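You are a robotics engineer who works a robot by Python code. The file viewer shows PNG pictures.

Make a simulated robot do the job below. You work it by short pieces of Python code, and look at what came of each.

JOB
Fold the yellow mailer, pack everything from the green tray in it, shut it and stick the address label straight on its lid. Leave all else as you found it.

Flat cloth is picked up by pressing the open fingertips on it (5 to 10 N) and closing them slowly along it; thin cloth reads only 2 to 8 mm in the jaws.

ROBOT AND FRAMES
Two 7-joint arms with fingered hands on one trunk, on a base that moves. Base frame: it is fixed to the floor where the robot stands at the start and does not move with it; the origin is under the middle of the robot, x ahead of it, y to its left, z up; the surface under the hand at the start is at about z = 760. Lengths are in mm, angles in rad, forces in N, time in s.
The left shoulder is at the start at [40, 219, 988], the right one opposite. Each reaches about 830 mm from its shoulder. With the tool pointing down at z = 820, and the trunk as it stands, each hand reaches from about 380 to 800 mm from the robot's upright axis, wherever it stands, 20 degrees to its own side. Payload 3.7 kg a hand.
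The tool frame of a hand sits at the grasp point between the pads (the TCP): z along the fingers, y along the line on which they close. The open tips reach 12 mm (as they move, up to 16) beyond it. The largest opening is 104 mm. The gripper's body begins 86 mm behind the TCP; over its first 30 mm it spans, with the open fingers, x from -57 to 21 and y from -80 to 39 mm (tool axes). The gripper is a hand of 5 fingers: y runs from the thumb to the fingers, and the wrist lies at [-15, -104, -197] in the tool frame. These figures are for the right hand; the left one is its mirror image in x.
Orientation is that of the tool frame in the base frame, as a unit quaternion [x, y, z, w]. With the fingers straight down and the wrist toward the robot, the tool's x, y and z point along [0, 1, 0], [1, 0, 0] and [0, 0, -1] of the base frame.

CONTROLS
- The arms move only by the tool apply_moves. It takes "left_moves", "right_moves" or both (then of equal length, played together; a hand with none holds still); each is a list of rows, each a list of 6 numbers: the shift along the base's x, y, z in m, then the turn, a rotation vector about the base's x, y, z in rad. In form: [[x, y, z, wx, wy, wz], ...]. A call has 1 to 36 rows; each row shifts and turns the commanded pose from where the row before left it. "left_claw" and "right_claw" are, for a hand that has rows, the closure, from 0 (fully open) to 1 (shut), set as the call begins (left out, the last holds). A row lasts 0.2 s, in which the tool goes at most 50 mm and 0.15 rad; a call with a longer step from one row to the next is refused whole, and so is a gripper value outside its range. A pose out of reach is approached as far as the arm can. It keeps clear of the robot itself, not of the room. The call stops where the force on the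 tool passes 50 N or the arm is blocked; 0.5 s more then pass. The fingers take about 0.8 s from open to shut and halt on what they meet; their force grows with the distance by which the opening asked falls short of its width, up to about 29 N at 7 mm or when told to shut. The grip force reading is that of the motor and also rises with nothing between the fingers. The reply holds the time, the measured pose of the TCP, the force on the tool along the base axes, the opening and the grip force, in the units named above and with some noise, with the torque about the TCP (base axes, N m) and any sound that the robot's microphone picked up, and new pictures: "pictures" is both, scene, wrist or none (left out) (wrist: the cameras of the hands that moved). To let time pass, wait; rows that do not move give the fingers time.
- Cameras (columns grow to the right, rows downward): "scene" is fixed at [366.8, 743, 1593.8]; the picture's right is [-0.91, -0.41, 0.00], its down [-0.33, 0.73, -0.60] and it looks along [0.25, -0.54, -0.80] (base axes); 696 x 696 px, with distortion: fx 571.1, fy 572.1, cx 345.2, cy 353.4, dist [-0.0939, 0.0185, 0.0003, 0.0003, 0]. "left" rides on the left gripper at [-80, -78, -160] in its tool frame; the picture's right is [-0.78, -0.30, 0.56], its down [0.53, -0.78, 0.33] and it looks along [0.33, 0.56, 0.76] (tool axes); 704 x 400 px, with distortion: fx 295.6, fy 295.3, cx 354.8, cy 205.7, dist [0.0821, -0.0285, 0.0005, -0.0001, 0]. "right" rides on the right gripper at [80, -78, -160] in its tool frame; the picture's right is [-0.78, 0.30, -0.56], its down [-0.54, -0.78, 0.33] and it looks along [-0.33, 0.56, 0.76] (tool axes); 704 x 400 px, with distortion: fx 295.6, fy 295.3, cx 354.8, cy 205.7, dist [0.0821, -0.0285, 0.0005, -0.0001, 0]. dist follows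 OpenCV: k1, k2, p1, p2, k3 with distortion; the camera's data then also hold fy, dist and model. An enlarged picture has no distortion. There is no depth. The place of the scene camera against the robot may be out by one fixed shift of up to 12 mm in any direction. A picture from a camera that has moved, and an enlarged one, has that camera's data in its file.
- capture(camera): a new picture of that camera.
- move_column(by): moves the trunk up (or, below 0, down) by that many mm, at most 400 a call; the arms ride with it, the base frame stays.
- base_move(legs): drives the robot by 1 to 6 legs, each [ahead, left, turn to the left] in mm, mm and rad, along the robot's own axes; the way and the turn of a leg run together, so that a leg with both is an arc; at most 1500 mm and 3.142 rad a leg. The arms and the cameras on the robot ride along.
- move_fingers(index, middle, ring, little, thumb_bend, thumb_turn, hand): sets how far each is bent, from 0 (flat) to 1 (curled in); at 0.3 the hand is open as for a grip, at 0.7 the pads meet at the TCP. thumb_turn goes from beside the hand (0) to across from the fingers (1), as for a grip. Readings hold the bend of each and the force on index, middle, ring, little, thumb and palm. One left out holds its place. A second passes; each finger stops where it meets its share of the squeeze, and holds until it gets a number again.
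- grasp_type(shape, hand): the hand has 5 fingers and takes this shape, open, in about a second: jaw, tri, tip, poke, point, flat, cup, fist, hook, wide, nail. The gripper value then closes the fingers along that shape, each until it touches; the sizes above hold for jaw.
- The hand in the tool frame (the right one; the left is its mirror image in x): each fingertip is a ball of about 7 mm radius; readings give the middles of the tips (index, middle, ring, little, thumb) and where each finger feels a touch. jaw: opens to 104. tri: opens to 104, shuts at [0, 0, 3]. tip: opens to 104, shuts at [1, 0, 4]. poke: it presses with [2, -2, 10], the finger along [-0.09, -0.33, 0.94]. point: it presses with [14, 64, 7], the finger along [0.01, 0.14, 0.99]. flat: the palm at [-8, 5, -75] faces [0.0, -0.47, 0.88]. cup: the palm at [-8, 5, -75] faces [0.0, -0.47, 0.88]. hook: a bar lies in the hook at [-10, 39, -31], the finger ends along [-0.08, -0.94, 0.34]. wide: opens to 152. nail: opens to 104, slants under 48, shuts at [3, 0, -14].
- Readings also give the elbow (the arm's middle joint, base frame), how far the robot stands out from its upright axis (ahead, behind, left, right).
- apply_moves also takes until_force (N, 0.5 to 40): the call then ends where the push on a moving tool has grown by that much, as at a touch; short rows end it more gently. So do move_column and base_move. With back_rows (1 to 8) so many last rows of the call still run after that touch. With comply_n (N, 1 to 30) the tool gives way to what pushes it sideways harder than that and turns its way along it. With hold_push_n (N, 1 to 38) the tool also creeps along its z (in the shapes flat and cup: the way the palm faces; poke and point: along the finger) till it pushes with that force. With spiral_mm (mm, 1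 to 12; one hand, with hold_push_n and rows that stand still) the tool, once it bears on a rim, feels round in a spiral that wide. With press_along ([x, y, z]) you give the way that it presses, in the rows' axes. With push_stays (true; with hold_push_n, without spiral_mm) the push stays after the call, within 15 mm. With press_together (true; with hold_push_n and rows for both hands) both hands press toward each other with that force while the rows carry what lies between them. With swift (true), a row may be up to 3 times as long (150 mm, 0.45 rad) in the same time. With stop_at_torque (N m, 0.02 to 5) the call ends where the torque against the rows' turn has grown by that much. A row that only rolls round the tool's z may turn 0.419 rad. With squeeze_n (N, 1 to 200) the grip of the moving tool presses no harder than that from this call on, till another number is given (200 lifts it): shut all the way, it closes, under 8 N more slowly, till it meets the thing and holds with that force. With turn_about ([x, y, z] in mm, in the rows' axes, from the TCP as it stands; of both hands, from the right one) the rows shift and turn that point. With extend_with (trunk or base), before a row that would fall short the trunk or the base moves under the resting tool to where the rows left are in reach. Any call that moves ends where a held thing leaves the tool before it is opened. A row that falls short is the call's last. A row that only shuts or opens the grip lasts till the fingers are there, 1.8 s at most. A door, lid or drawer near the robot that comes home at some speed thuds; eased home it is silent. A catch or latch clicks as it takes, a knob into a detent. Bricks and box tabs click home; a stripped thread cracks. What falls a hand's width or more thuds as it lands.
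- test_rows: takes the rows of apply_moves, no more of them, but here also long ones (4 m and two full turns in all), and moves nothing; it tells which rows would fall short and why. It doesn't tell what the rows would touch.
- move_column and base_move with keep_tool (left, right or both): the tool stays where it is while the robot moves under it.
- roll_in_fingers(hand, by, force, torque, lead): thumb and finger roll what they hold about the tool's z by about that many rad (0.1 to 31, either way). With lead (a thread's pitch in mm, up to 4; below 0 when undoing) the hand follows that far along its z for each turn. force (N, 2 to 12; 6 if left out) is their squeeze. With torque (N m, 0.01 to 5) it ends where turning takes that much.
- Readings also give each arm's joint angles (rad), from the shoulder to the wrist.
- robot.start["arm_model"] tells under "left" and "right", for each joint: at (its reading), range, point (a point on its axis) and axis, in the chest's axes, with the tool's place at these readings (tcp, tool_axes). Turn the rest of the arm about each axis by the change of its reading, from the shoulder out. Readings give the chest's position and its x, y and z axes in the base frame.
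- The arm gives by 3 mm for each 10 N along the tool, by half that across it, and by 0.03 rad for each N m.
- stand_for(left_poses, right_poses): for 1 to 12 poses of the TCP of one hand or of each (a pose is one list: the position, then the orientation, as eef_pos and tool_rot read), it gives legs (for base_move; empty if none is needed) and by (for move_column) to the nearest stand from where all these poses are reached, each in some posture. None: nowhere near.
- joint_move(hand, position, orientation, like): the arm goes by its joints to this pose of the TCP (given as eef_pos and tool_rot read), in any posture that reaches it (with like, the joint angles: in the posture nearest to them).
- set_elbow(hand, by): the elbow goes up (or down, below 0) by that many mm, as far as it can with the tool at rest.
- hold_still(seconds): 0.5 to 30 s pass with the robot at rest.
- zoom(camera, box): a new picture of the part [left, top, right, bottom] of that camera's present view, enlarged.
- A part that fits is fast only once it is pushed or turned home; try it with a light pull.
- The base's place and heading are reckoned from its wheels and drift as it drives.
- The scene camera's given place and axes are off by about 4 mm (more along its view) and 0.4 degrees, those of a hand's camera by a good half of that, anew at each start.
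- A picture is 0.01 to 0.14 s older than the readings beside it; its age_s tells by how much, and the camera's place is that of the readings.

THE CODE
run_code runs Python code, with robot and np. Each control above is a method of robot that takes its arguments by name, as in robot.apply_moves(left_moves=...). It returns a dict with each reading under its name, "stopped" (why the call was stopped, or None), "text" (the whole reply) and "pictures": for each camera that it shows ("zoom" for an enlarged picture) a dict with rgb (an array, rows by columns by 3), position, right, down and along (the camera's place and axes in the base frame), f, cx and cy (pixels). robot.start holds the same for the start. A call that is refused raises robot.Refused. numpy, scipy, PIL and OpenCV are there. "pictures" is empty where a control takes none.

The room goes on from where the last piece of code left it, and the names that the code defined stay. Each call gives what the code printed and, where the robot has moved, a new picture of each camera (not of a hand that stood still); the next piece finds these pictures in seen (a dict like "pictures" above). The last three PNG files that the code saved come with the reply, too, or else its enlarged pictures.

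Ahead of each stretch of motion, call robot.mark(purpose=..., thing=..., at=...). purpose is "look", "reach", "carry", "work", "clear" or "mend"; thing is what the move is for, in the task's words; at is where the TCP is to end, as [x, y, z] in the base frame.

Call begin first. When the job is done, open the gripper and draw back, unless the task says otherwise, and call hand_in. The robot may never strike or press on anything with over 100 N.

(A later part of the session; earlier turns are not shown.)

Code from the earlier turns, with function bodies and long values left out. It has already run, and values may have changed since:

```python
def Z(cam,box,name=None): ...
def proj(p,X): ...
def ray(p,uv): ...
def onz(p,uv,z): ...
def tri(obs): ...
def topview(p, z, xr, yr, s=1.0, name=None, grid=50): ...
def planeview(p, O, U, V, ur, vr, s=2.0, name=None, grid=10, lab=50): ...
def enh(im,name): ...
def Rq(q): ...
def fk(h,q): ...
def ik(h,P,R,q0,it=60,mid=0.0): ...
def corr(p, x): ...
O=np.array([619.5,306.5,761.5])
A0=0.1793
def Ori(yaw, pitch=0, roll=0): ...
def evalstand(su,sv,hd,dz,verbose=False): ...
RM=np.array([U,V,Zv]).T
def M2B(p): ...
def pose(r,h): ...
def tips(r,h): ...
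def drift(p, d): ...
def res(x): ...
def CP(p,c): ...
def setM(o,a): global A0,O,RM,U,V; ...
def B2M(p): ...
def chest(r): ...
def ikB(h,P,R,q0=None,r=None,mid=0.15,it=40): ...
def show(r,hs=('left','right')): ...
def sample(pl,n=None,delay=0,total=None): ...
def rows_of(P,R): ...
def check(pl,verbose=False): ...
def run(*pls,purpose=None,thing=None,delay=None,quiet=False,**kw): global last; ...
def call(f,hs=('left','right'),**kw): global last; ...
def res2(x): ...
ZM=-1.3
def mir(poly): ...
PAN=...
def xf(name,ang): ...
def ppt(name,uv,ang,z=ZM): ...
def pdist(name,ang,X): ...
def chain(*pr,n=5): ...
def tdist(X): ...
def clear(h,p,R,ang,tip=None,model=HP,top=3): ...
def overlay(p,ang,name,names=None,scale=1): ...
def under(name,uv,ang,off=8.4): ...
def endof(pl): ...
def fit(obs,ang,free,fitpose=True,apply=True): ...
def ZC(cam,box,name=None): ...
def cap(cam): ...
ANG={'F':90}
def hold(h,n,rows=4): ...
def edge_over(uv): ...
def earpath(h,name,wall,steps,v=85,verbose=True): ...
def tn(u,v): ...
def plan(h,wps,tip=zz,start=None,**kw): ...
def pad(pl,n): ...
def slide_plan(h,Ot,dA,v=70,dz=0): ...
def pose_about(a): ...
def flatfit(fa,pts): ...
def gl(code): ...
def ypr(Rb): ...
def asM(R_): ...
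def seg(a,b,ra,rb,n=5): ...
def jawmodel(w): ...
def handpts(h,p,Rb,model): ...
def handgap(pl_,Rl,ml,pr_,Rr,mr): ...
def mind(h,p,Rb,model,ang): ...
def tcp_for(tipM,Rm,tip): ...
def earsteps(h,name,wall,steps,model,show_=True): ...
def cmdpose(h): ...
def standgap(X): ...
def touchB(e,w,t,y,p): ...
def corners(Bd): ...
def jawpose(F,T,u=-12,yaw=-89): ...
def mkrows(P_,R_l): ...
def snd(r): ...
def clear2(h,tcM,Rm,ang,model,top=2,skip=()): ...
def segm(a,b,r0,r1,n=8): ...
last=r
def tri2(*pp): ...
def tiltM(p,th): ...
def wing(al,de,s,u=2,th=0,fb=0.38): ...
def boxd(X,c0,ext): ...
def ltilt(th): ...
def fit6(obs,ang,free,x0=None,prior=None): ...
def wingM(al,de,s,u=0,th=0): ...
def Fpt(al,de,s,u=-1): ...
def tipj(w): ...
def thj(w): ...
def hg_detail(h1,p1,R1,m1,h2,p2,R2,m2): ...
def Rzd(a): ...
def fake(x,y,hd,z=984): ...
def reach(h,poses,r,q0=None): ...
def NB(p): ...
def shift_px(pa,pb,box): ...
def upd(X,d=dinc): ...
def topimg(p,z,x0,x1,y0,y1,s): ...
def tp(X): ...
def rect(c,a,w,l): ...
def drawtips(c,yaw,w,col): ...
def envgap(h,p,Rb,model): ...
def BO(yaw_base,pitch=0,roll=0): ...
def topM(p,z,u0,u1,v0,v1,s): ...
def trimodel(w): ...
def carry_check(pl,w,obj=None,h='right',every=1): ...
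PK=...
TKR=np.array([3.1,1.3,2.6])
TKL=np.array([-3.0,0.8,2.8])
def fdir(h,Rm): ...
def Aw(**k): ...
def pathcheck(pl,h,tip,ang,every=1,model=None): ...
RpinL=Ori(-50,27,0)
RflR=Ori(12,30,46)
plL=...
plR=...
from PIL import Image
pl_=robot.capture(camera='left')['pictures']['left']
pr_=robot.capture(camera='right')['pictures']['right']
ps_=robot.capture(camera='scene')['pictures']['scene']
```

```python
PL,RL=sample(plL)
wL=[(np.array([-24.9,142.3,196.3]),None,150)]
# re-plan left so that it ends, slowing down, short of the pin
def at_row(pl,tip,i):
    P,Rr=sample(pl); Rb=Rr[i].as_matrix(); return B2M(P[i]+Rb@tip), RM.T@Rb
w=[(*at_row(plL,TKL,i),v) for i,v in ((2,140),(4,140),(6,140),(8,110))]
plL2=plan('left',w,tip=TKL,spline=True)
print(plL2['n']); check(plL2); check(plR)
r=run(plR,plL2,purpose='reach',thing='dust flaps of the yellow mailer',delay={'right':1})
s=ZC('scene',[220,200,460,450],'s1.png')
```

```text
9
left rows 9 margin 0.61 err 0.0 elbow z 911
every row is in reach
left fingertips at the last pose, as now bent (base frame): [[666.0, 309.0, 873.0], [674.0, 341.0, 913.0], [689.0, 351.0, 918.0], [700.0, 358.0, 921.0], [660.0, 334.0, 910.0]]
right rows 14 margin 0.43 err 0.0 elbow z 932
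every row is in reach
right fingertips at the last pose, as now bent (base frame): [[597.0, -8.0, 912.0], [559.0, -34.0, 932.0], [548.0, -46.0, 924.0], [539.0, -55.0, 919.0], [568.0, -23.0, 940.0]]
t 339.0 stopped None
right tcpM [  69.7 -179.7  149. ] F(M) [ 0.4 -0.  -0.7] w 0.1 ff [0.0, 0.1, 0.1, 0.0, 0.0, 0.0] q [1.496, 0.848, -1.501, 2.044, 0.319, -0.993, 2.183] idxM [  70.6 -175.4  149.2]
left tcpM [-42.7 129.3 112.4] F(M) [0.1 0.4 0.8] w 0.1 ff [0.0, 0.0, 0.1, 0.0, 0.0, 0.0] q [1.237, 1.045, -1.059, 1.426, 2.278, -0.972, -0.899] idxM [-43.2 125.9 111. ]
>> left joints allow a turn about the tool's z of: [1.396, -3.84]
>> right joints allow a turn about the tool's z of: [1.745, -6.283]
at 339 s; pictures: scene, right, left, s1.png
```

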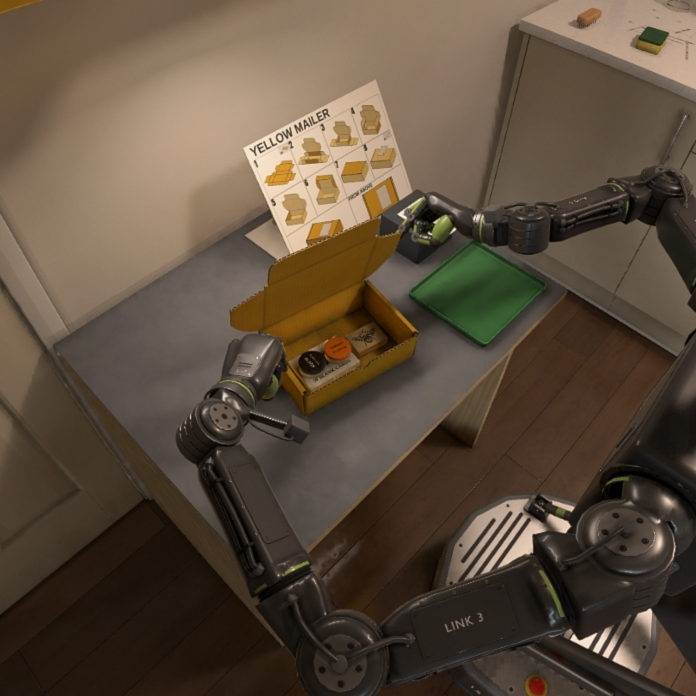

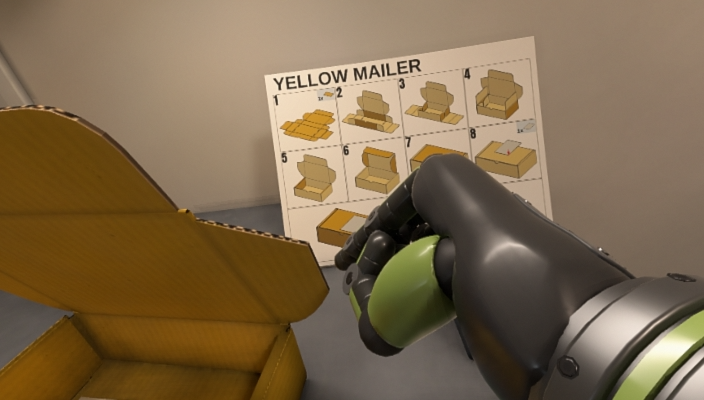

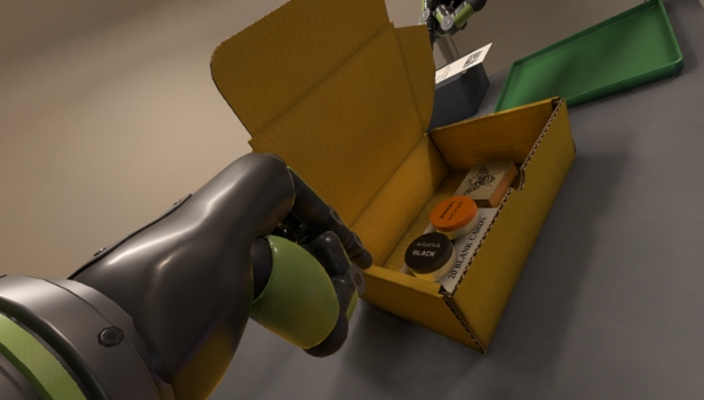

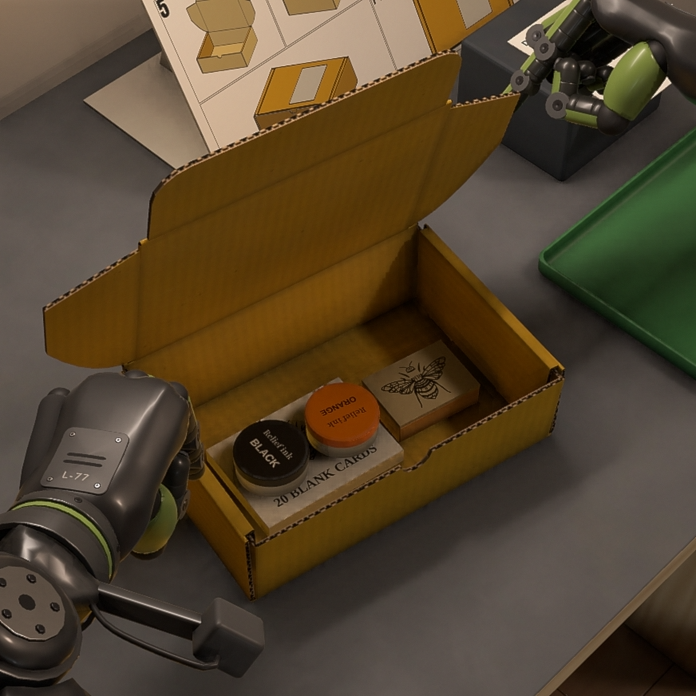

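```python
for k,v in PAN.items(): print(k,v)
sA=s
rA=robot.capture(camera='right')['pictures']['right']; lA=robot.capture(camera='left')['pictures']['left']
overlay(sA,Aw(lid=19,B=87),'ov.png')
```

```text
base (None, None, None, [(-74.3, 115.1), (74.3, 115.1), (74.3, -115.1), (-74.3, -115.1)])
F ('base', (-74.3, 0), (0, 1), [(-74.3, 112.4), (-142, 112.4), (-142, -112.4), (-74.3, -112.4)])
B ('base', (74.3, 0), (0, -1), [(74.3, 112.4), (142.3, 112.4), (142.3, -112.4), (74.3, -112.4)])
lid ('B', (142.3, 0), (0, -1), [(142.3, 105.1), (286.6, 105.1), (286.6, -105.1), (142.3, -105.1)])
tuck ('lid', (286.6, 0), (0, -1), [(286.6, 100), (328, 100), (344, 93), (350, 78), (350, -78), (344, -93), (328, -100), (286.6, -100)])
eFL ('F', (0, 112.4), (1, 0), [(-77.6, 112.4), (-77.6, 178.5), (-81.5, 181.8), (-124.2, 181.8), (-137.2, 157), (-140.3, 112.4)])
eBL ('B', (0, 112.4), (1, 0), [(77.6, 112.4), (77.6, 178.5), (81.5, 181.8), (124.2, 181.8), (137.2, 157), (140.3, 112.4)])
dL ('lid', (0, 105.1), (1, 0), [(144.5, 105.1), (146, 114), (152, 125), (161, 135), (175, 145), (190, 154.5), (206, 163.4), (260, 163.4), (280.5, 105.1)])
oL ('base', (0, 115.1), (1, 0), [(-75.4, 115.1), (-75.4, 183.5), (75.4, 183.5), (75.4, 115.1)])
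bL ('oL', (0, 183.5), (1, 0), [(-71.5, 183.5), (-71.5, 190), (71.5, 190), (71.5, 183.5)])
iL ('bL', (0, 190), (1, 0), [(-71.5, 190), (-68.5, 255.9), (68.5, 255.9), (71.5, 190)])
eFR ('F', (0, -112.4), (-1, 0), [(-77.6, -112.4), (-77.6, -178.5), (-81.5, -181.8), (-124.2, -181.8), (-137.2, -157), (-140.3, -112.4)])
eBR ('B', (0, -112.4), (-1, 0), [(77.6, -112.4), (77.6, -178.5), (81.5, -181.8), (124.2, -181.8), (137.2, -157), (140.3, -112.4)])
dR ('lid', (0, -105.1), (-1, 0), [(144.5, -105.1), (146, -114), (152, -125), (161, -135), (175, -145), (190, -154.5), (206, -163.4), (260, -163.4), (280.5, -105.1)])
oR ('base', (0, -115.1), (-1, 0), [(-75.4, -115.1), (-75.4, -183.5), (75.4, -183.5), (75.4, -115.1)])
bR ('oR', (0, -183.5), (-1, 0), [(-71.5, -183.5), (-71.5, -190), (71.5, -190), (71.5, -183.5)])
iR ('bR', (0, -190), (-1, 0), [(-71.5, -190), (-68.5, -255.9), (68.5, -255.9), (71.5, -190)])
at 339 s; pictures: ov.png
```

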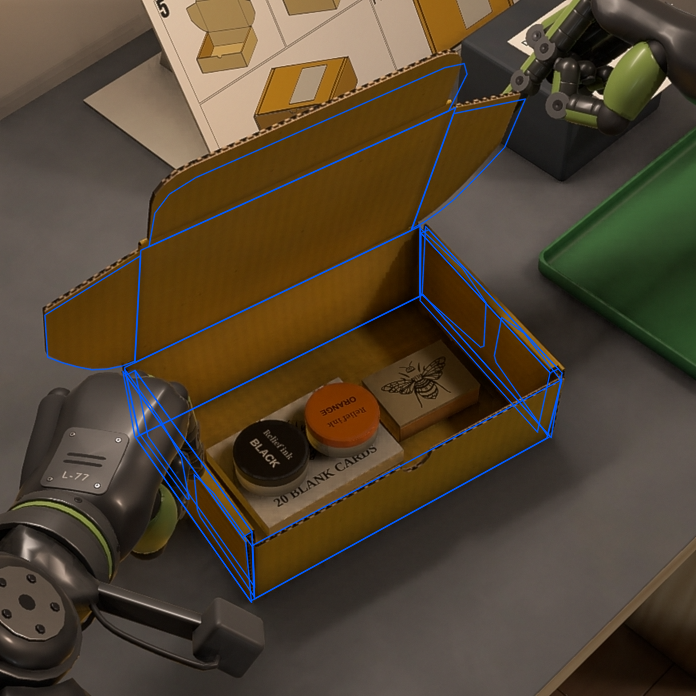

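```python
z1=ZC('scene',[270,340,360,430]); z2=ZC('scene',[345,265,435,355])
overlay(z1,Aw(lid=18,B=87),'o1.png',names=['base','F','oL','bL','iL']); overlay(z2,Aw(lid=18,B=87),'o2.png',names=['base','F','oR','bR','iR','B'])
overlay(rA,Aw(lid=18,B=87),'o3.png',scale=2,names=['base','B','lid','tuck','dR','oR','iR'])
```

```text
at 339 s; pictures: o1.png, o2.png, o3.png
```

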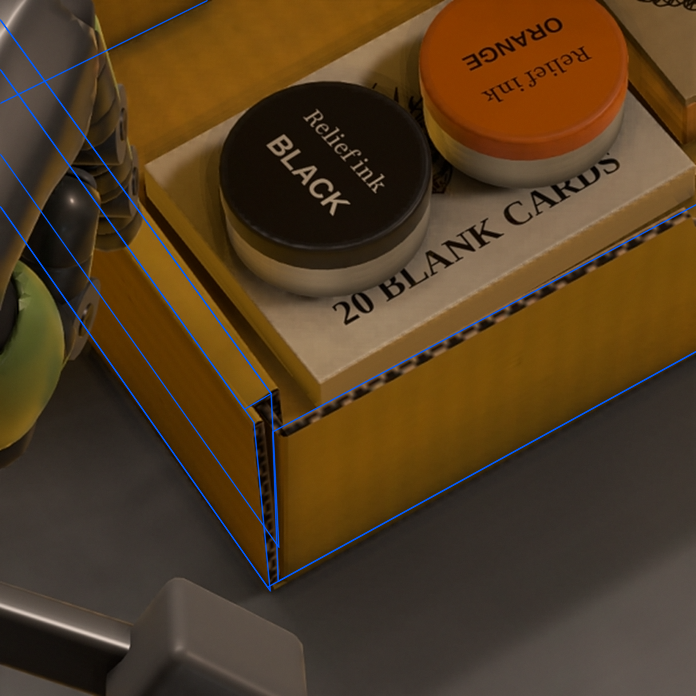

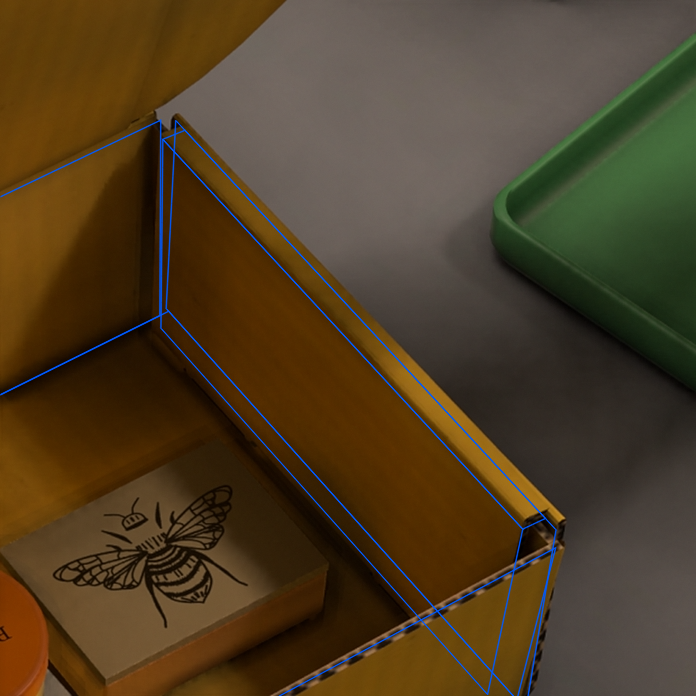

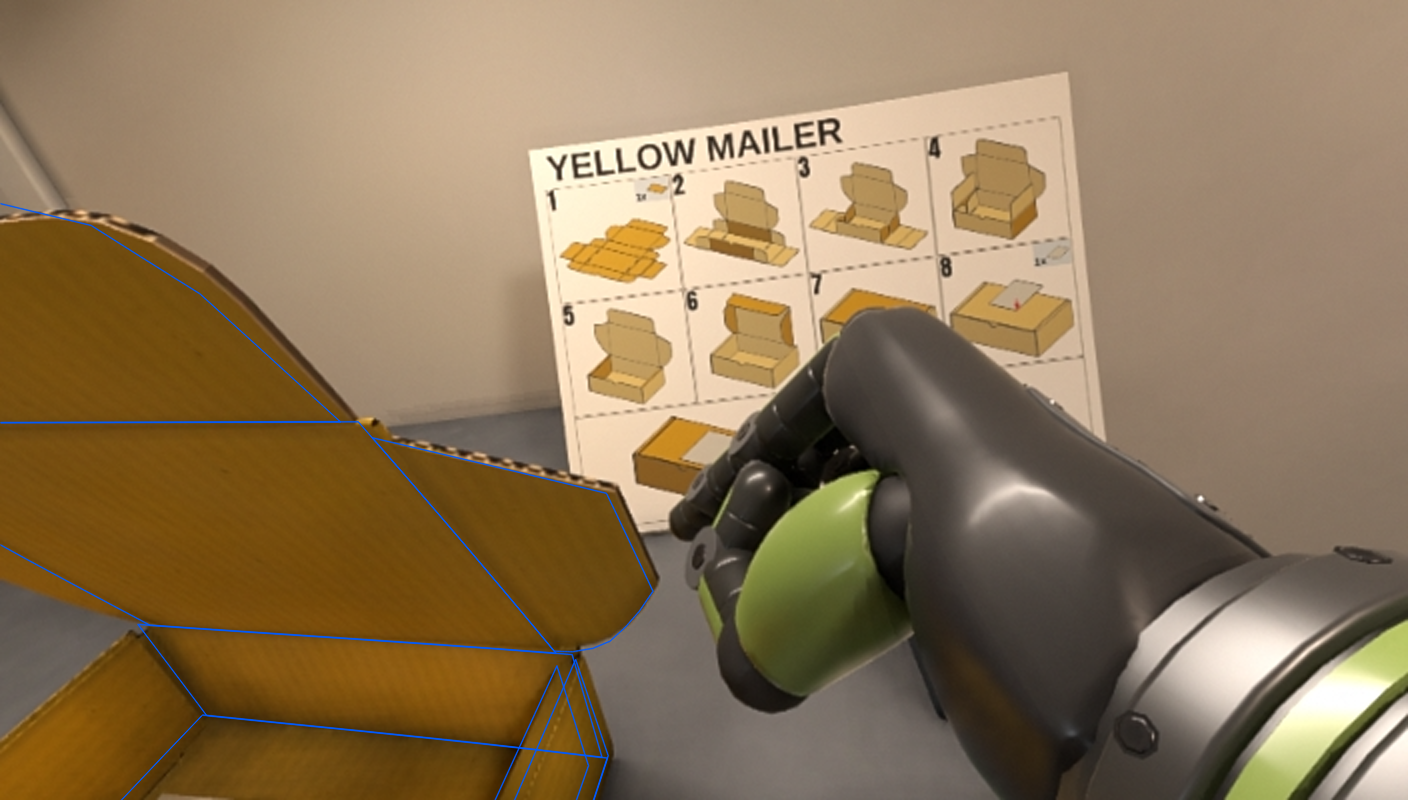

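```python
obs=[(z1,'oL',(-75.4,183.5),ZM,(258,423)),(z1,'iL',(-71.5,190),ZM,(277,392)),(z1,'oL',(-75.4,115.1),ZM,(272,585)),
(z2,'oR',(-75.4,-183.5),ZM,(561,524)),(z2,'iR',(-71.5,-190),ZM,(527,522)),(z2,'oR',(75.4,-183.5),ZM,(175,118)),
(sA,'dL',(260,163.4),ZM,(44,308)),(sA,'dR',(260,-163.4),ZM,(518,95)),(sA,'lid',(286.6,105.1),ZM,(140,241)),(sA,'lid',(286.6,-105.1),ZM,(451,103)),
(rA,'dR',(260,-163.4),ZM,(307,243.5)),(rA,'dR',(206,-163.4),ZM,(328,289)),(rA,'lid',(286.6,-105.1),ZM,(189,212))]
ANG.update(lid=18,B=87)
fit(obs,ANG,['lid','B','dL','dR'],True,True)
print(O,np.degrees(A0))
overlay(sA,ANG,'ov.png'); overlay(lA,ANG,'ol.png',scale=2)
```

```text
shift(M) [ 0.3 -1.2  0. ] turn deg 0.14 {'lid': 26.6, 'B': 80.3, 'dL': -0.5, 'dR': 1.7} res mm [ 0.3 -0.8 -0.2 -0.4  0.7  0.5 -0.5  0.2 -0.3  0.5  0.6 -0.3 -1.1  0.6  1.1 -0.7 -1.4  1.9 -0.3 -0.4  0.7  0.2  1.6  0.4 -0.8 -1.1]
[633.3 176.9 762.6] -32.336248483295755
at 339 s; pictures: ov.png, ol.png
```

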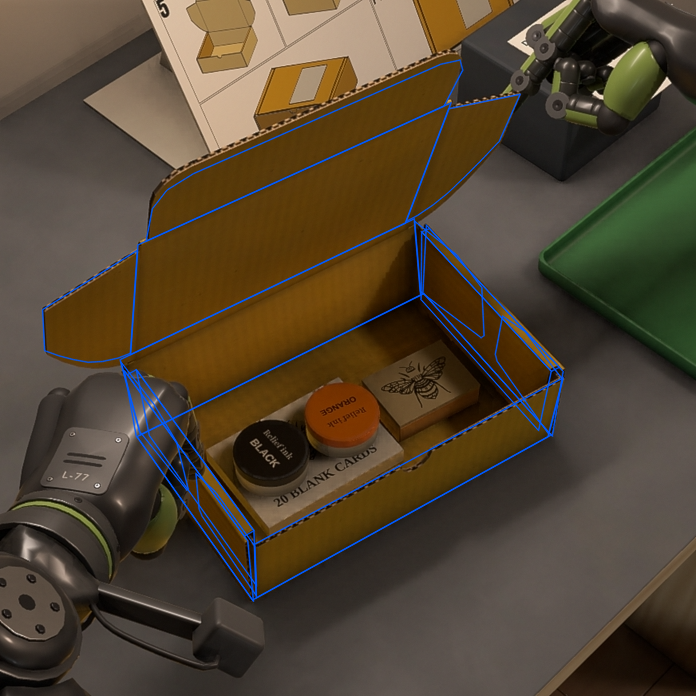

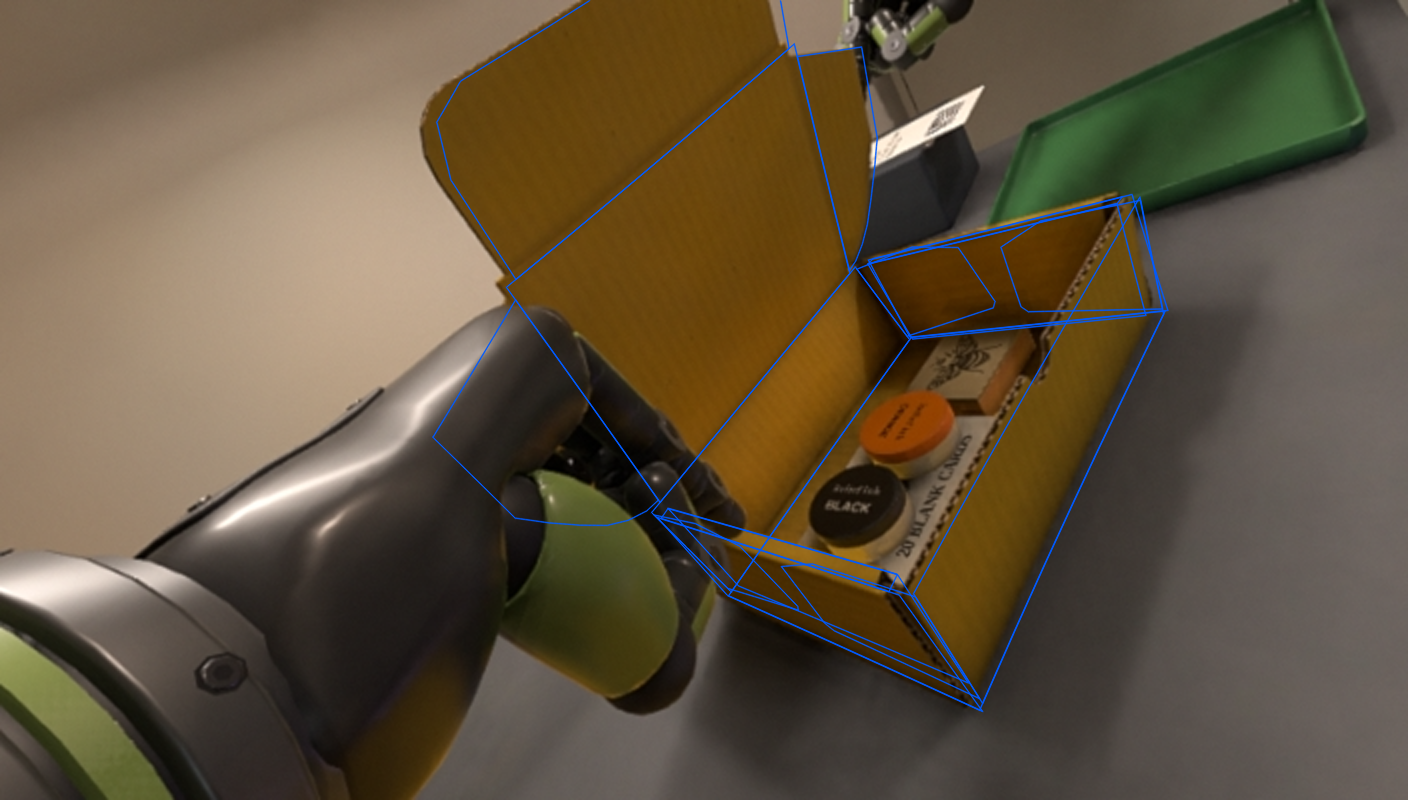

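```python
ANG.update(B=84.5,lid=22)
fit(obs,ANG,['lid','dL','dR'],False,True)
def gaps(h,p,Rb,model,ang,names):
    X=handpts(h,p,Rb,model); Xm=np.array([B2M(x) for x in X[:,:3]])
    keys=np.concatenate([[k]*len(v) for k,v in model.items()])
    out=[]
    for n in names:
        d=pdist(n,ang,Xm)-X[:,3]
        for k in model:
            out.append((float(d[keys==k].min()),n,k))
    out.sort(); return ' '.join('%s/%s %.0f'%(k,n,d) for d,n,k in out[:4])
def hp(tipM,Rm,tip): return M2B(np.array(tipM,float)-Rm@tip), RM@Rm
print('fdir pinL',fdir('left',RpinL).round(2),'fdir flR',fdir('right',RflR).round(2))
for l in (22,27,32):
    print(l,gaps('left',*hp((-18,112,76),RpinL,TKL),PK,Aw(lid=l),['dL','lid','tuck','bL']))
def flap_pt(side,th,phi,a,d,B=85):
    an=Aw(B=B,lid=180-B-phi,**{'d'+side:th}); sg=1 if side=='L' else -1
    return under('d'+side,(142.3+a,sg*(105.1+d)),an),an
for th,phi,a,d in [(0,73.5,64,50),(12,71,63,48.5),(25,70,62,47),(40,70,61,45),(55,71,60,43),(70,72,59,41)]:
    p,an=flap_pt('R',th,phi,a,d)
    print(th,p.round(1),gaps('right',*hp(p,RflR,TKR),PK,an,['dR','lid','tuck','bR']), envgap('right',*hp(p,RflR,TKR),PK))
print({k:np.array(v).round(0).tolist() for k,v in PK.items()})
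```

```text
shift(M) [0. 0. 0.] turn deg 0.0 {'lid': 20.9, 'dL': -1.2, 'dR': 0.5} res mm [ 0.3 -0.8 -0.2 -0.4  0.7  0.5 -0.5  0.2 -0.3  0.5  0.6 -0.3 -0.7  0.4  1.8 -1.7 -1.   1.5  0.6 -0.9  0.  -0.7  0.8  1.1 -2.4 -1.8]
fdir pinL [ 0.1 -0.  -1. ] fdir flR [ 0.1  0.7 -0.7]
22 index/bL 1 thumb/bL 30 rest/dL 32 curl/dL 35
27 index/bL 1 rest/dL 22 curl/dL 25 thumb/bL 30
32 index/bL 1 rest/dL 11 curl/dL 14 thumb/bL 30
0 [  70.1 -155.1  130.2] index/dR 0 thumb/dR 9 curl/dR 23 index/lid 42 table 125 tray 112 items 107 disp 75 label 84 stand 200
12 [  58.  -154.3  125.4] index/dR 0 thumb/dR 8 curl/dR 24 index/lid 41 table 121 tray 106 items 101 disp 78 label 82 stand 208
25 [  47.5 -151.2  120.5] index/dR 0 thumb/dR 7 curl/dR 26 index/lid 39 table 116 tray 101 items 95 disp 83 label 83 stand 214
40 [  38.2 -145.   116.1] index/dR 0 thumb/dR 7 curl/dR 28 index/lid 37 table 111 tray 96 items 90 disp 90 label 87 stand 219
55 [  31.9 -136.6  113.3] index/dR 0 thumb/dR 9 curl/dR 31 index/lid 36 table 108 tray 94 items 87 disp 96 label 93 stand 222
70 [  28.1 -127.   111.5] index/dR 0 thumb/dR 12 index/lid 34 curl/dR 35 table 107 tray 92 items 85 disp 101 label 99 stand 222
{'index': [[-11.0, 33.0, -75.0, 10.0], [-10.0, 31.0, -69.0, 9.0], [-10.0, 28.0, -63.0, 9.0], [-9.0, 26.0, -57.0, 9.0], [-9.0, 23.0, -51.0, 9.0], [-8.0, 21.0, -45.0, 9.0], [-7.0, 18.0, -39.0, 8.0], [-7.0, 16.0, -33.0, 8.0], [-6.0, 13.0, -27.0, 8.0], [-6.0, 11.0, -21.0, 8.0], [-5.0, 9.0, -15.0, 8.0], [-4.0, 6.0, -9.0, 7.0], [-4.0, 4.0, -3.0, 7.0], [-3.0, 1.0, 3.0, 7.0]], 'thumb': [[-8.0, -32.0, -88.0, 16.0], [-9.0, -34.0, -80.0, 15.0], [-10.0, -37.0, -72.0, 14.0], [-11.0, -40.0, -63.0, 13.0], [-12.0, -42.0, -55.0, 12.0], [-12.0, -42.0, -55.0, 12.0], [-12.0, -35.0, -49.0, 11.0], [-12.0, -29.0, -44.0, 11.0], [-12.0,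 -22.0, -38.0, 10.0], [-12.0, -22.0, -38.0, 10.0], [-10.0, -16.0, -39.0, 9.0], [-9.0, -9.0, -40.0, 9.0], [-7.0, -3.0, -41.0, 8.0]], 'curl': [[10.0, 35.0, -78.0, 9.0], [10.0, 32.0, -67.0, 9.0], [10.0, 28.0, -56.0, 9.0], [10.0, 24.0, -45.0, 9.0], [10.0, 21.0, -34.0, 9.0], [10.0, 21.0, -34.0, 9.0], [10.0, 13.0, -38.0, 8.0], [9.0, 4.0, -42.0, 8.0], [9.0, -4.0, -46.0, 8.0], [26.0, 35.0, -78.0, 9.0], [26.0, 31.0, -68.0, 9.0], [26.0, 27.0, -58.0, 9.0], [26.0, 23.0, -48.0, 9.0], [26.0, 19.0, -38.0, 9.0], [26.0, 19.0, -38.0, 9.0], [26.0, 10.0, -43.0, 8.0], [25.0, 2.0, -48.0, 8.0], [25.0, -7.0, -53.0, 8.0], [43.0, 25.0, -88.0, 9.0], [42.0, 22.0, -78.0, 9.0], [42.0, 20.0, -68.0, 9.0], [42.0, 17.0, -58.0, 9.0], [41.0, 14.0, -48.0, 9.0], [41.0, 14.0, -48.0, 9.0], [40.0, 6.0, -52.0, 8.0], [39.0, -1.0, -56.0, 8.0], [38.0, -9.0, -60.0, 8.0]], 'rest': [[-10.0, 26.0, -82.0, 12.0], [-10.0, 11.0, -90.0, 13.0], [-9.0, -4.0, -98.0, 14.0], [-8.0, -20.0, -107.0, 16.0], [-8.0, -35.0, -115.0, 17.0], [6.0, 26.0, -82.0, 12.0], [6.0, 11.0, -90.0, 13.0], [5.0, -4.0, -98.0, 14.0], [5.0, -20.0, -107.0, 16.0], [5.0, -35.0, -115.0, 17.0], [23.0, 26.0, -82.0, 12.0], [22.0, 11.0, -90.0, 13.0], [21.0, -4.0, -98.0, 14.0], [20.0, -20.0, -107.0, 16.0], [18.0, -35.0, -115.0, 17.0], [42.0, 26.0, -82.0, 12.0], [40.0, 11.0, -90.0, 13.0], [38.0, -4.0, -98.0, 14.0], [36.0, -20.0, -107.0, 16.0], [34.0, -35.0, -115.0, 17.0], [15.0, -52.0, -128.0, 40.0], [15.0, -75.0, -158.0, 42.0], [15.0, -104.0, -197.0, 62.0], [-80.0, -82.0, -166.0, 24.0]]}
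at 339 s; pictures: none, as the robot has not moved
```

```python
pa=plan('left',[((-26,115,92),RpinL,90),((-18,112,78.5),RpinL,50)],tip=TKL,spline=True)
p0,_=flap_pt('R',0,74.5,65,50)
pb=plan('right',[(p0+[3,-1,1],RflR,50)],tip=TKR)
print(pa['n'],pb['n'],p0)
r=run(pa,pb,purpose='reach',thing='side wall of the yellow mailer, to hold it')
robot.mark(purpose='work',thing='hold the yellow mailer down',at=[float(a) for a in np.round(pa['tc'][-1]-[0,0,3])])
r=call('apply_moves',left_moves=[[0]*6]*4,hold_push_n=24,press_along=[0,0,-1],push_stays=True)
s=ZC('scene',[220,200,460,450],'s1.png')
```

```text
4 3 [  71.  -155.1  131.3]
t 340.7 stopped None
left tcpM [-17.8 114.   81.2] F(M) [-0.4  0.   0.1] w 0.1 ff [0.0, 0.0, 0.0, 0.0, 0.0, 0.0] q [1.22, 0.927, -1.068, 1.33, 2.22, -1.002, -1.023] idxM [-18.5 110.7  79.5]
right tcpM [  73.1 -160.3  132.5] F(M) [-0.3  0.7  0.5] w 0.1 ff [0.0, 0.0, 0.0, 0.1, 0.0, 0.1] q [1.452, 0.78, -1.503, 2.005, 0.258, -1.021, 2.21] idxM [  74.1 -156.   132.7]
>> left joints allow a turn about the tool's z of: [1.396, -0.698]
>> right joints allow a turn about the tool's z of: [1.92, -6.109]
t 341.9 stopped None
left tcpM [-17.2 114.1  74.2] F(M) [-1.6 -0.2 21.8] w 0.1 ff [21.7, 0.1, 0.0, 0.0, 0.0, 0.1] q [1.192, 0.922, -1.049, 1.321, 2.232, -0.99, -1.056] idxM [-17.3 110.1  72.9]
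right tcpM [  70.6 -160.   131.4] F(M) [ 0.2  0.2 -0.6] w 0.1 ff [0.0, 0.0, 0.0, 0.0, 0.0, 0.0] q [1.45, 0.778, -1.503, 2.002, 0.258, -1.019, 2.21] idxM [  71.6 -155.6  131.6]
>> left joints allow a turn about the tool's z of: [1.396, -0.524]
at 342 s; pictures: scene, right, left, s1.png
```

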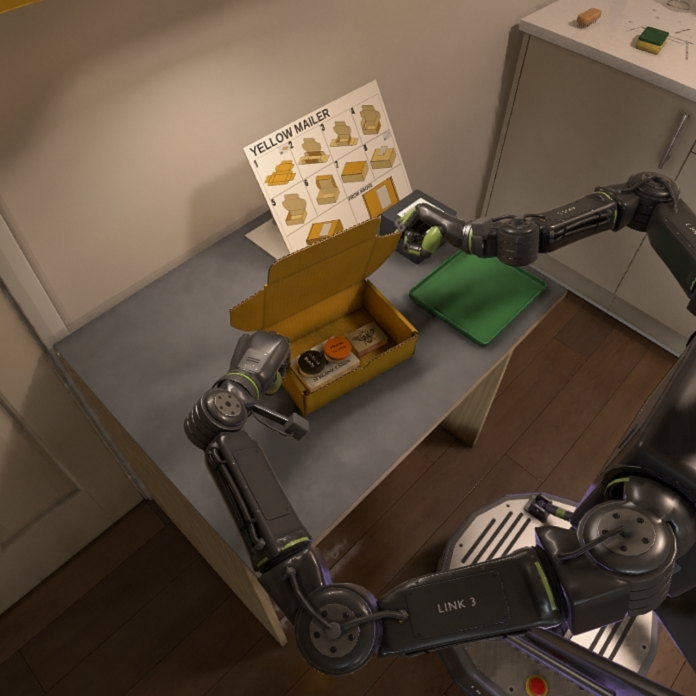

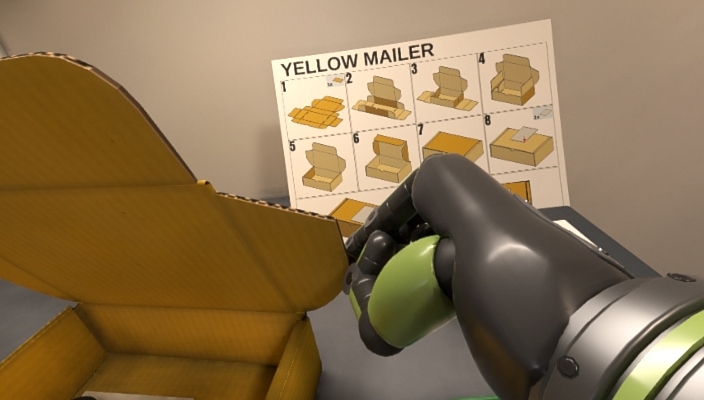

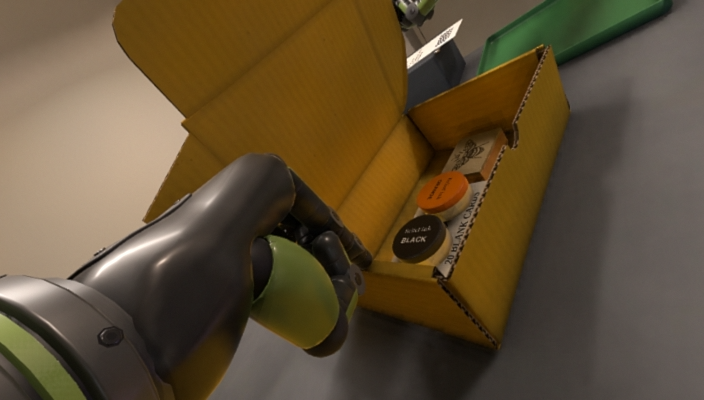

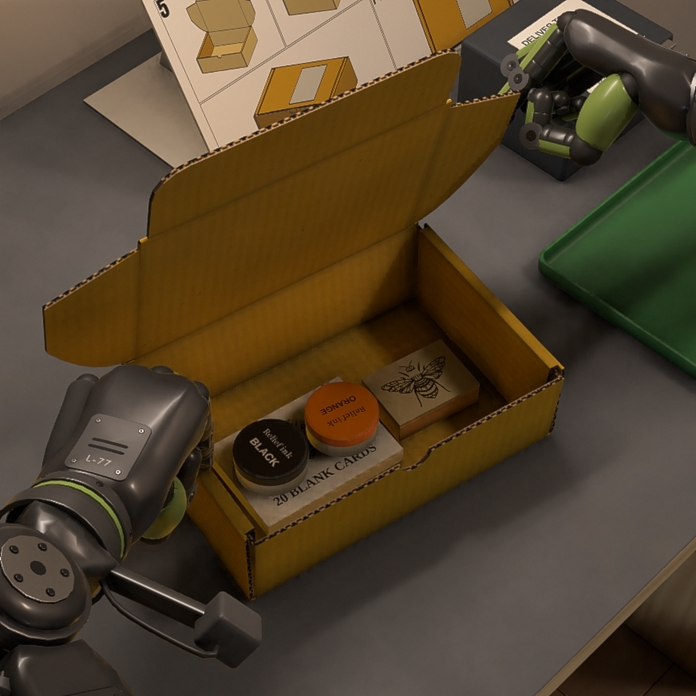

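```python
FP=[(0,73.5,64,50),(12,71.5,63,48.5),(25,70.5,62,47),(40,70.5,61,45),(55,71,60,43),(70,72,59,41)]
pts=[flap_pt('R',*f)[0] for f in FP]
pb=plan('right',[(p,RflR,35) for p in pts[1:4]],tip=TKR,spline=True)
r=run(pb,purpose='work',thing='fold the right dust flap')
show(r,['left'])
s=ZC('scene',[220,200,460,450],'s1.png')
```

```text
t 343.7 stopped None
right tcpM [  37.3 -151.1  117.7] F(M) [ 2.9 -1.8  0.1] w 0.1 ff [2.8, 0.1, 0.0, 0.0, 0.0, 0.0] q [1.417, 0.759, -1.522, 2.101, 0.183, -1.117, 2.279] idxM [  39.6 -147.7  118.3]
>> right joints allow a turn about the tool's z of: [1.745, -6.109]
t 343.7 stopped None
left tcpM [-16.2 112.7  74.8] F(M) [-3.6 -0.4 23.6] w 0.1 ff [23.6, 0.0, 0.0, 0.0, 0.0, 0.0] q [1.192, 0.922, -1.045, 1.321, 2.232, -0.99, -1.056] idxM [-16.3 108.7  73.5]
>> right joints allow a turn about the tool's z of: [1.745, -6.109]
at 344 s; pictures: scene, right, s1.png
```

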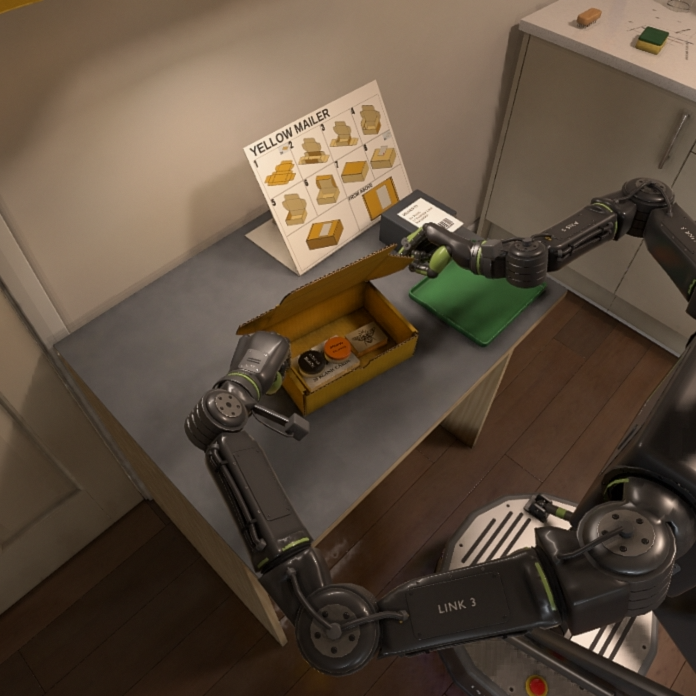

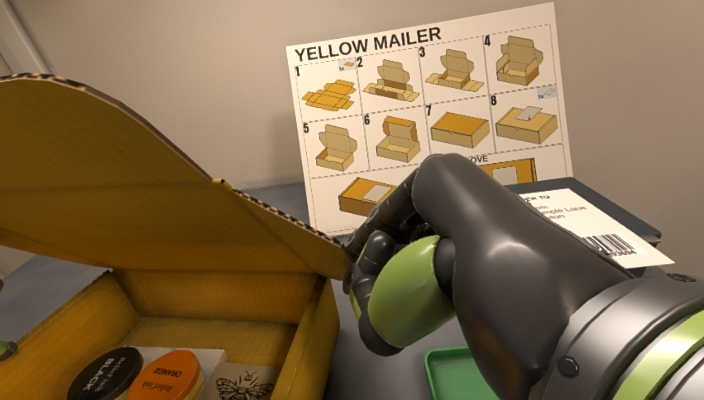

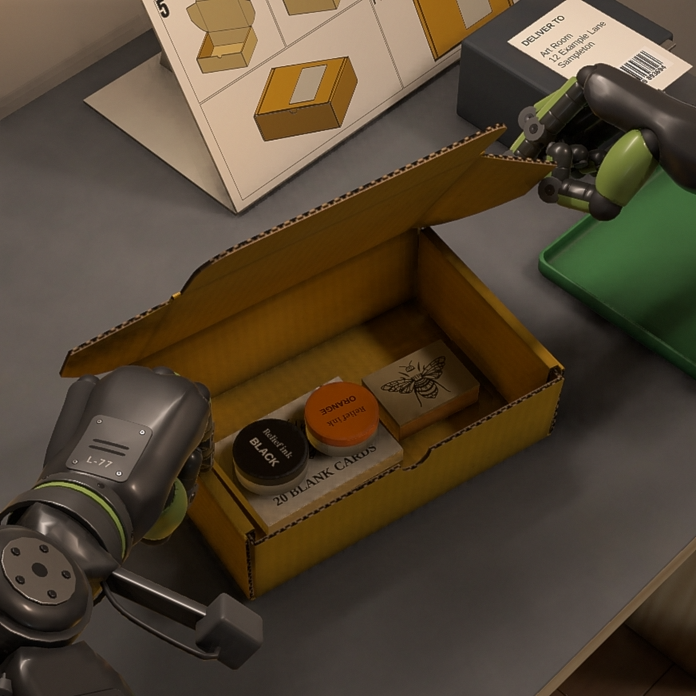

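```python
sB=s; rB=seen['right']
obs=[(sB,'dL',(260,163.4),ZM,(67,357)),(sB,'dR',(260,-163.4),ZM,(556,163)),(sB,'lid',(286.6,105.1),ZM,(173,297)),
(rB,'dR',(260,-163.4),ZM,(338,245)),(rB,'lid',(286.6,-105.1),ZM,(222,181))]
an=Aw(B=88,lid=33,dR=15)
fit(obs,an,['lid','dR'],False,True)
overlay(sB,an,'ov.png',names=['lid','tuck','dL','dR','B']); overlay(rB,an,'or.png',scale=2,names=['lid','tuck','dL','dR','B'])
P,Rb=pose(last,'right'); print(gaps('right',P,Rb,PK,an,['dR','lid']))
P,Rb=pose(last,'left'); print(gaps('left',P,Rb,PK,an,['dL','lid']))
print(last['text'])
```

```text
shift(M) [0. 0. 0.] turn deg 0.0 {'lid': 30.9, 'dR': 21.4} res mm [ 1.6 -1.   2.1  0.7 -0.6  1.5 -0.8 -1.6 -3.4 -2.4]
thumb/dR -0 index/dR -0 curl/dR 22 index/lid 35
rest/dL 5 curl/dL 7 curl/lid 27 rest/lid 33
time: 343.7
left_eef_pos: [679.9, 280.8, 837.4]
left_tool_rot: [0.967, 0.06, 0.013, 0.249]
left_ft_force: [-3.2, 1.6, 23.6]
left_still pressing with: 24
left_torque: [-0.12, 0.03, -0.02]
left_grip_width: 0.1
left_gripper_force: 0.0
left_shape: poke
left_bend: [0.7, 0.93, 0.95, 0.96, 1.0, 1.0]
left_finger forces: [23.6, 0.0, 0.0, 0.0, 0.0, 0.0]
left_fingertips: [[-2.6, 2.1, 2.7], [9.6, -4.4, -46.8], [25.2, -7.3, -56.2], [37.2, -9.0, -61.5], [-5.6, -3.5, -41.4]]
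left_touch: [[0.4, 1.7, 8.6], -, -, -, -]
left_joint angles: [1.192, 0.922, -1.045, 1.321, 2.232, -0.99, -1.056]
left_elbow: [424.2, 622.5, 923.5]
right_eef_pos: [584.0, 29.2, 880.3]
right_tool_rot: [0.787, 0.422, 0.449, -0.022]
right_ft_force: [1.5, -3.1, 0.1]
right_torque: [-0.03, 0.0, 0.02]
right_grip_width: 0.1
right_gripper_force: 0.0
right_shape: poke
right_bend: [0.71, 0.93, 0.95, 0.96, 1.0, 1.0]
right_finger forces: [2.8, 0.1, 0.0, 0.0, 0.0, 0.0]
right_fingertips: [[2.4, 1.7, 2.9], [-9.2, -4.1, -47.2], [-25.1, -7.2, -54.8], [-37.0, -9.1, -62.0], [6.3, -2.1, -41.5]]
right_touch: [[2.4, -2.7, 5.6], -, -, -, -]
right_joint angles: [1.417, 0.759, -1.522, 2.101, 0.183, -1.117, 2.279]
right_elbow: [206.6, -234.9, 954.4]
right joints allow a turn about the tool's z of: [1.745, -6.109]
trunk travel left (down, up): [-226.0, 245.0]
robot x, y, heading: [64.0, 250.7, -0.305]
stands out: [629.0, 429.0, 533.0, 487.0]
chest position: [64.1, 250.7, 987.0]
chest axes: [[0.955, -0.2965, 0.001], [0.2965, 0.955, 0.0006], [-0.0012, -0.0003, 1.0]]
at 344 s; pictures: ov.png, or.png
```

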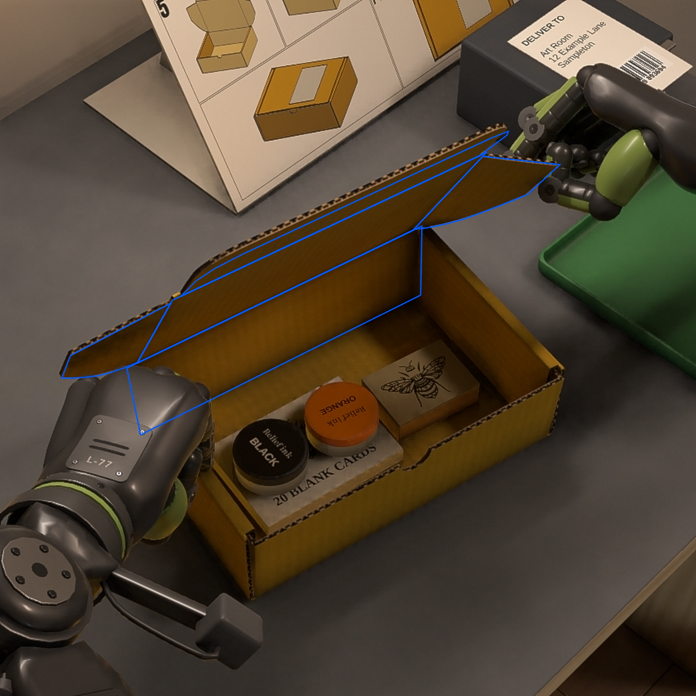

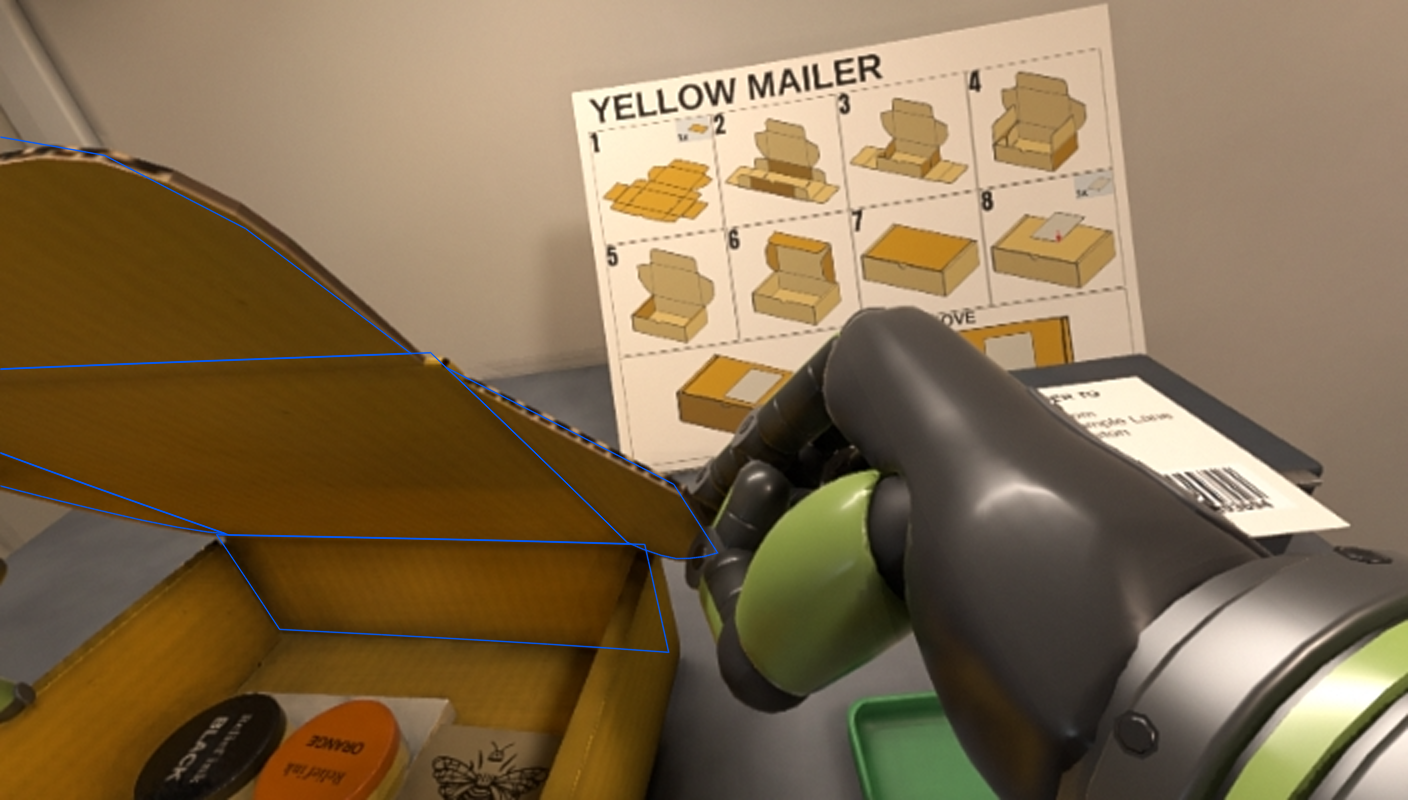

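```python
r=call('hold_still',seconds=1.0)
print(r['right_touch'],r['right_torque'])
F=np.array(r['right_ft_force'])@RM
Rf,t=xf('dR',an); print('a,d,n comps',F@Rf[:,0],-F@Rf[:,1],-F@Rf[:,2])
pM=B2M(tips(r,'right')[0]); q=Rf.T@(pM-t); print(q-[142.3,-105.1,ZM])
```

```text
t 344.9 stopped None
left tcpM [-16.  112.5  74.5] F(M) [-0.9 -0.1 23.9] w 0.1 ff [23.2, 0.1, 0.1, 0.1, 0.0, 0.0] q [1.192, 0.922, -1.045, 1.319, 2.232, -0.991, -1.056] idxM [-16.3 109.7  72.1]
right tcpM [  37.4 -151.5  117.3] F(M) [ 4.  -2.   0.2] w 0.1 ff [3.5, 0.0, 0.1, 0.0, 0.2, 0.0] q [1.415, 0.761, -1.522, 2.101, 0.182, -1.117, 2.279] idxM [  36.2 -148.   118.2]
[[2.5, -5.6, 4.2], None, None, None, None] [0.0, 0.03, -0.02]
a,d,n comps -1.7433412259251386 0.5385517651079608 4.054716188130673
[ 64.7 -43.8  -5.9]
at 345 s; pictures: scene
```

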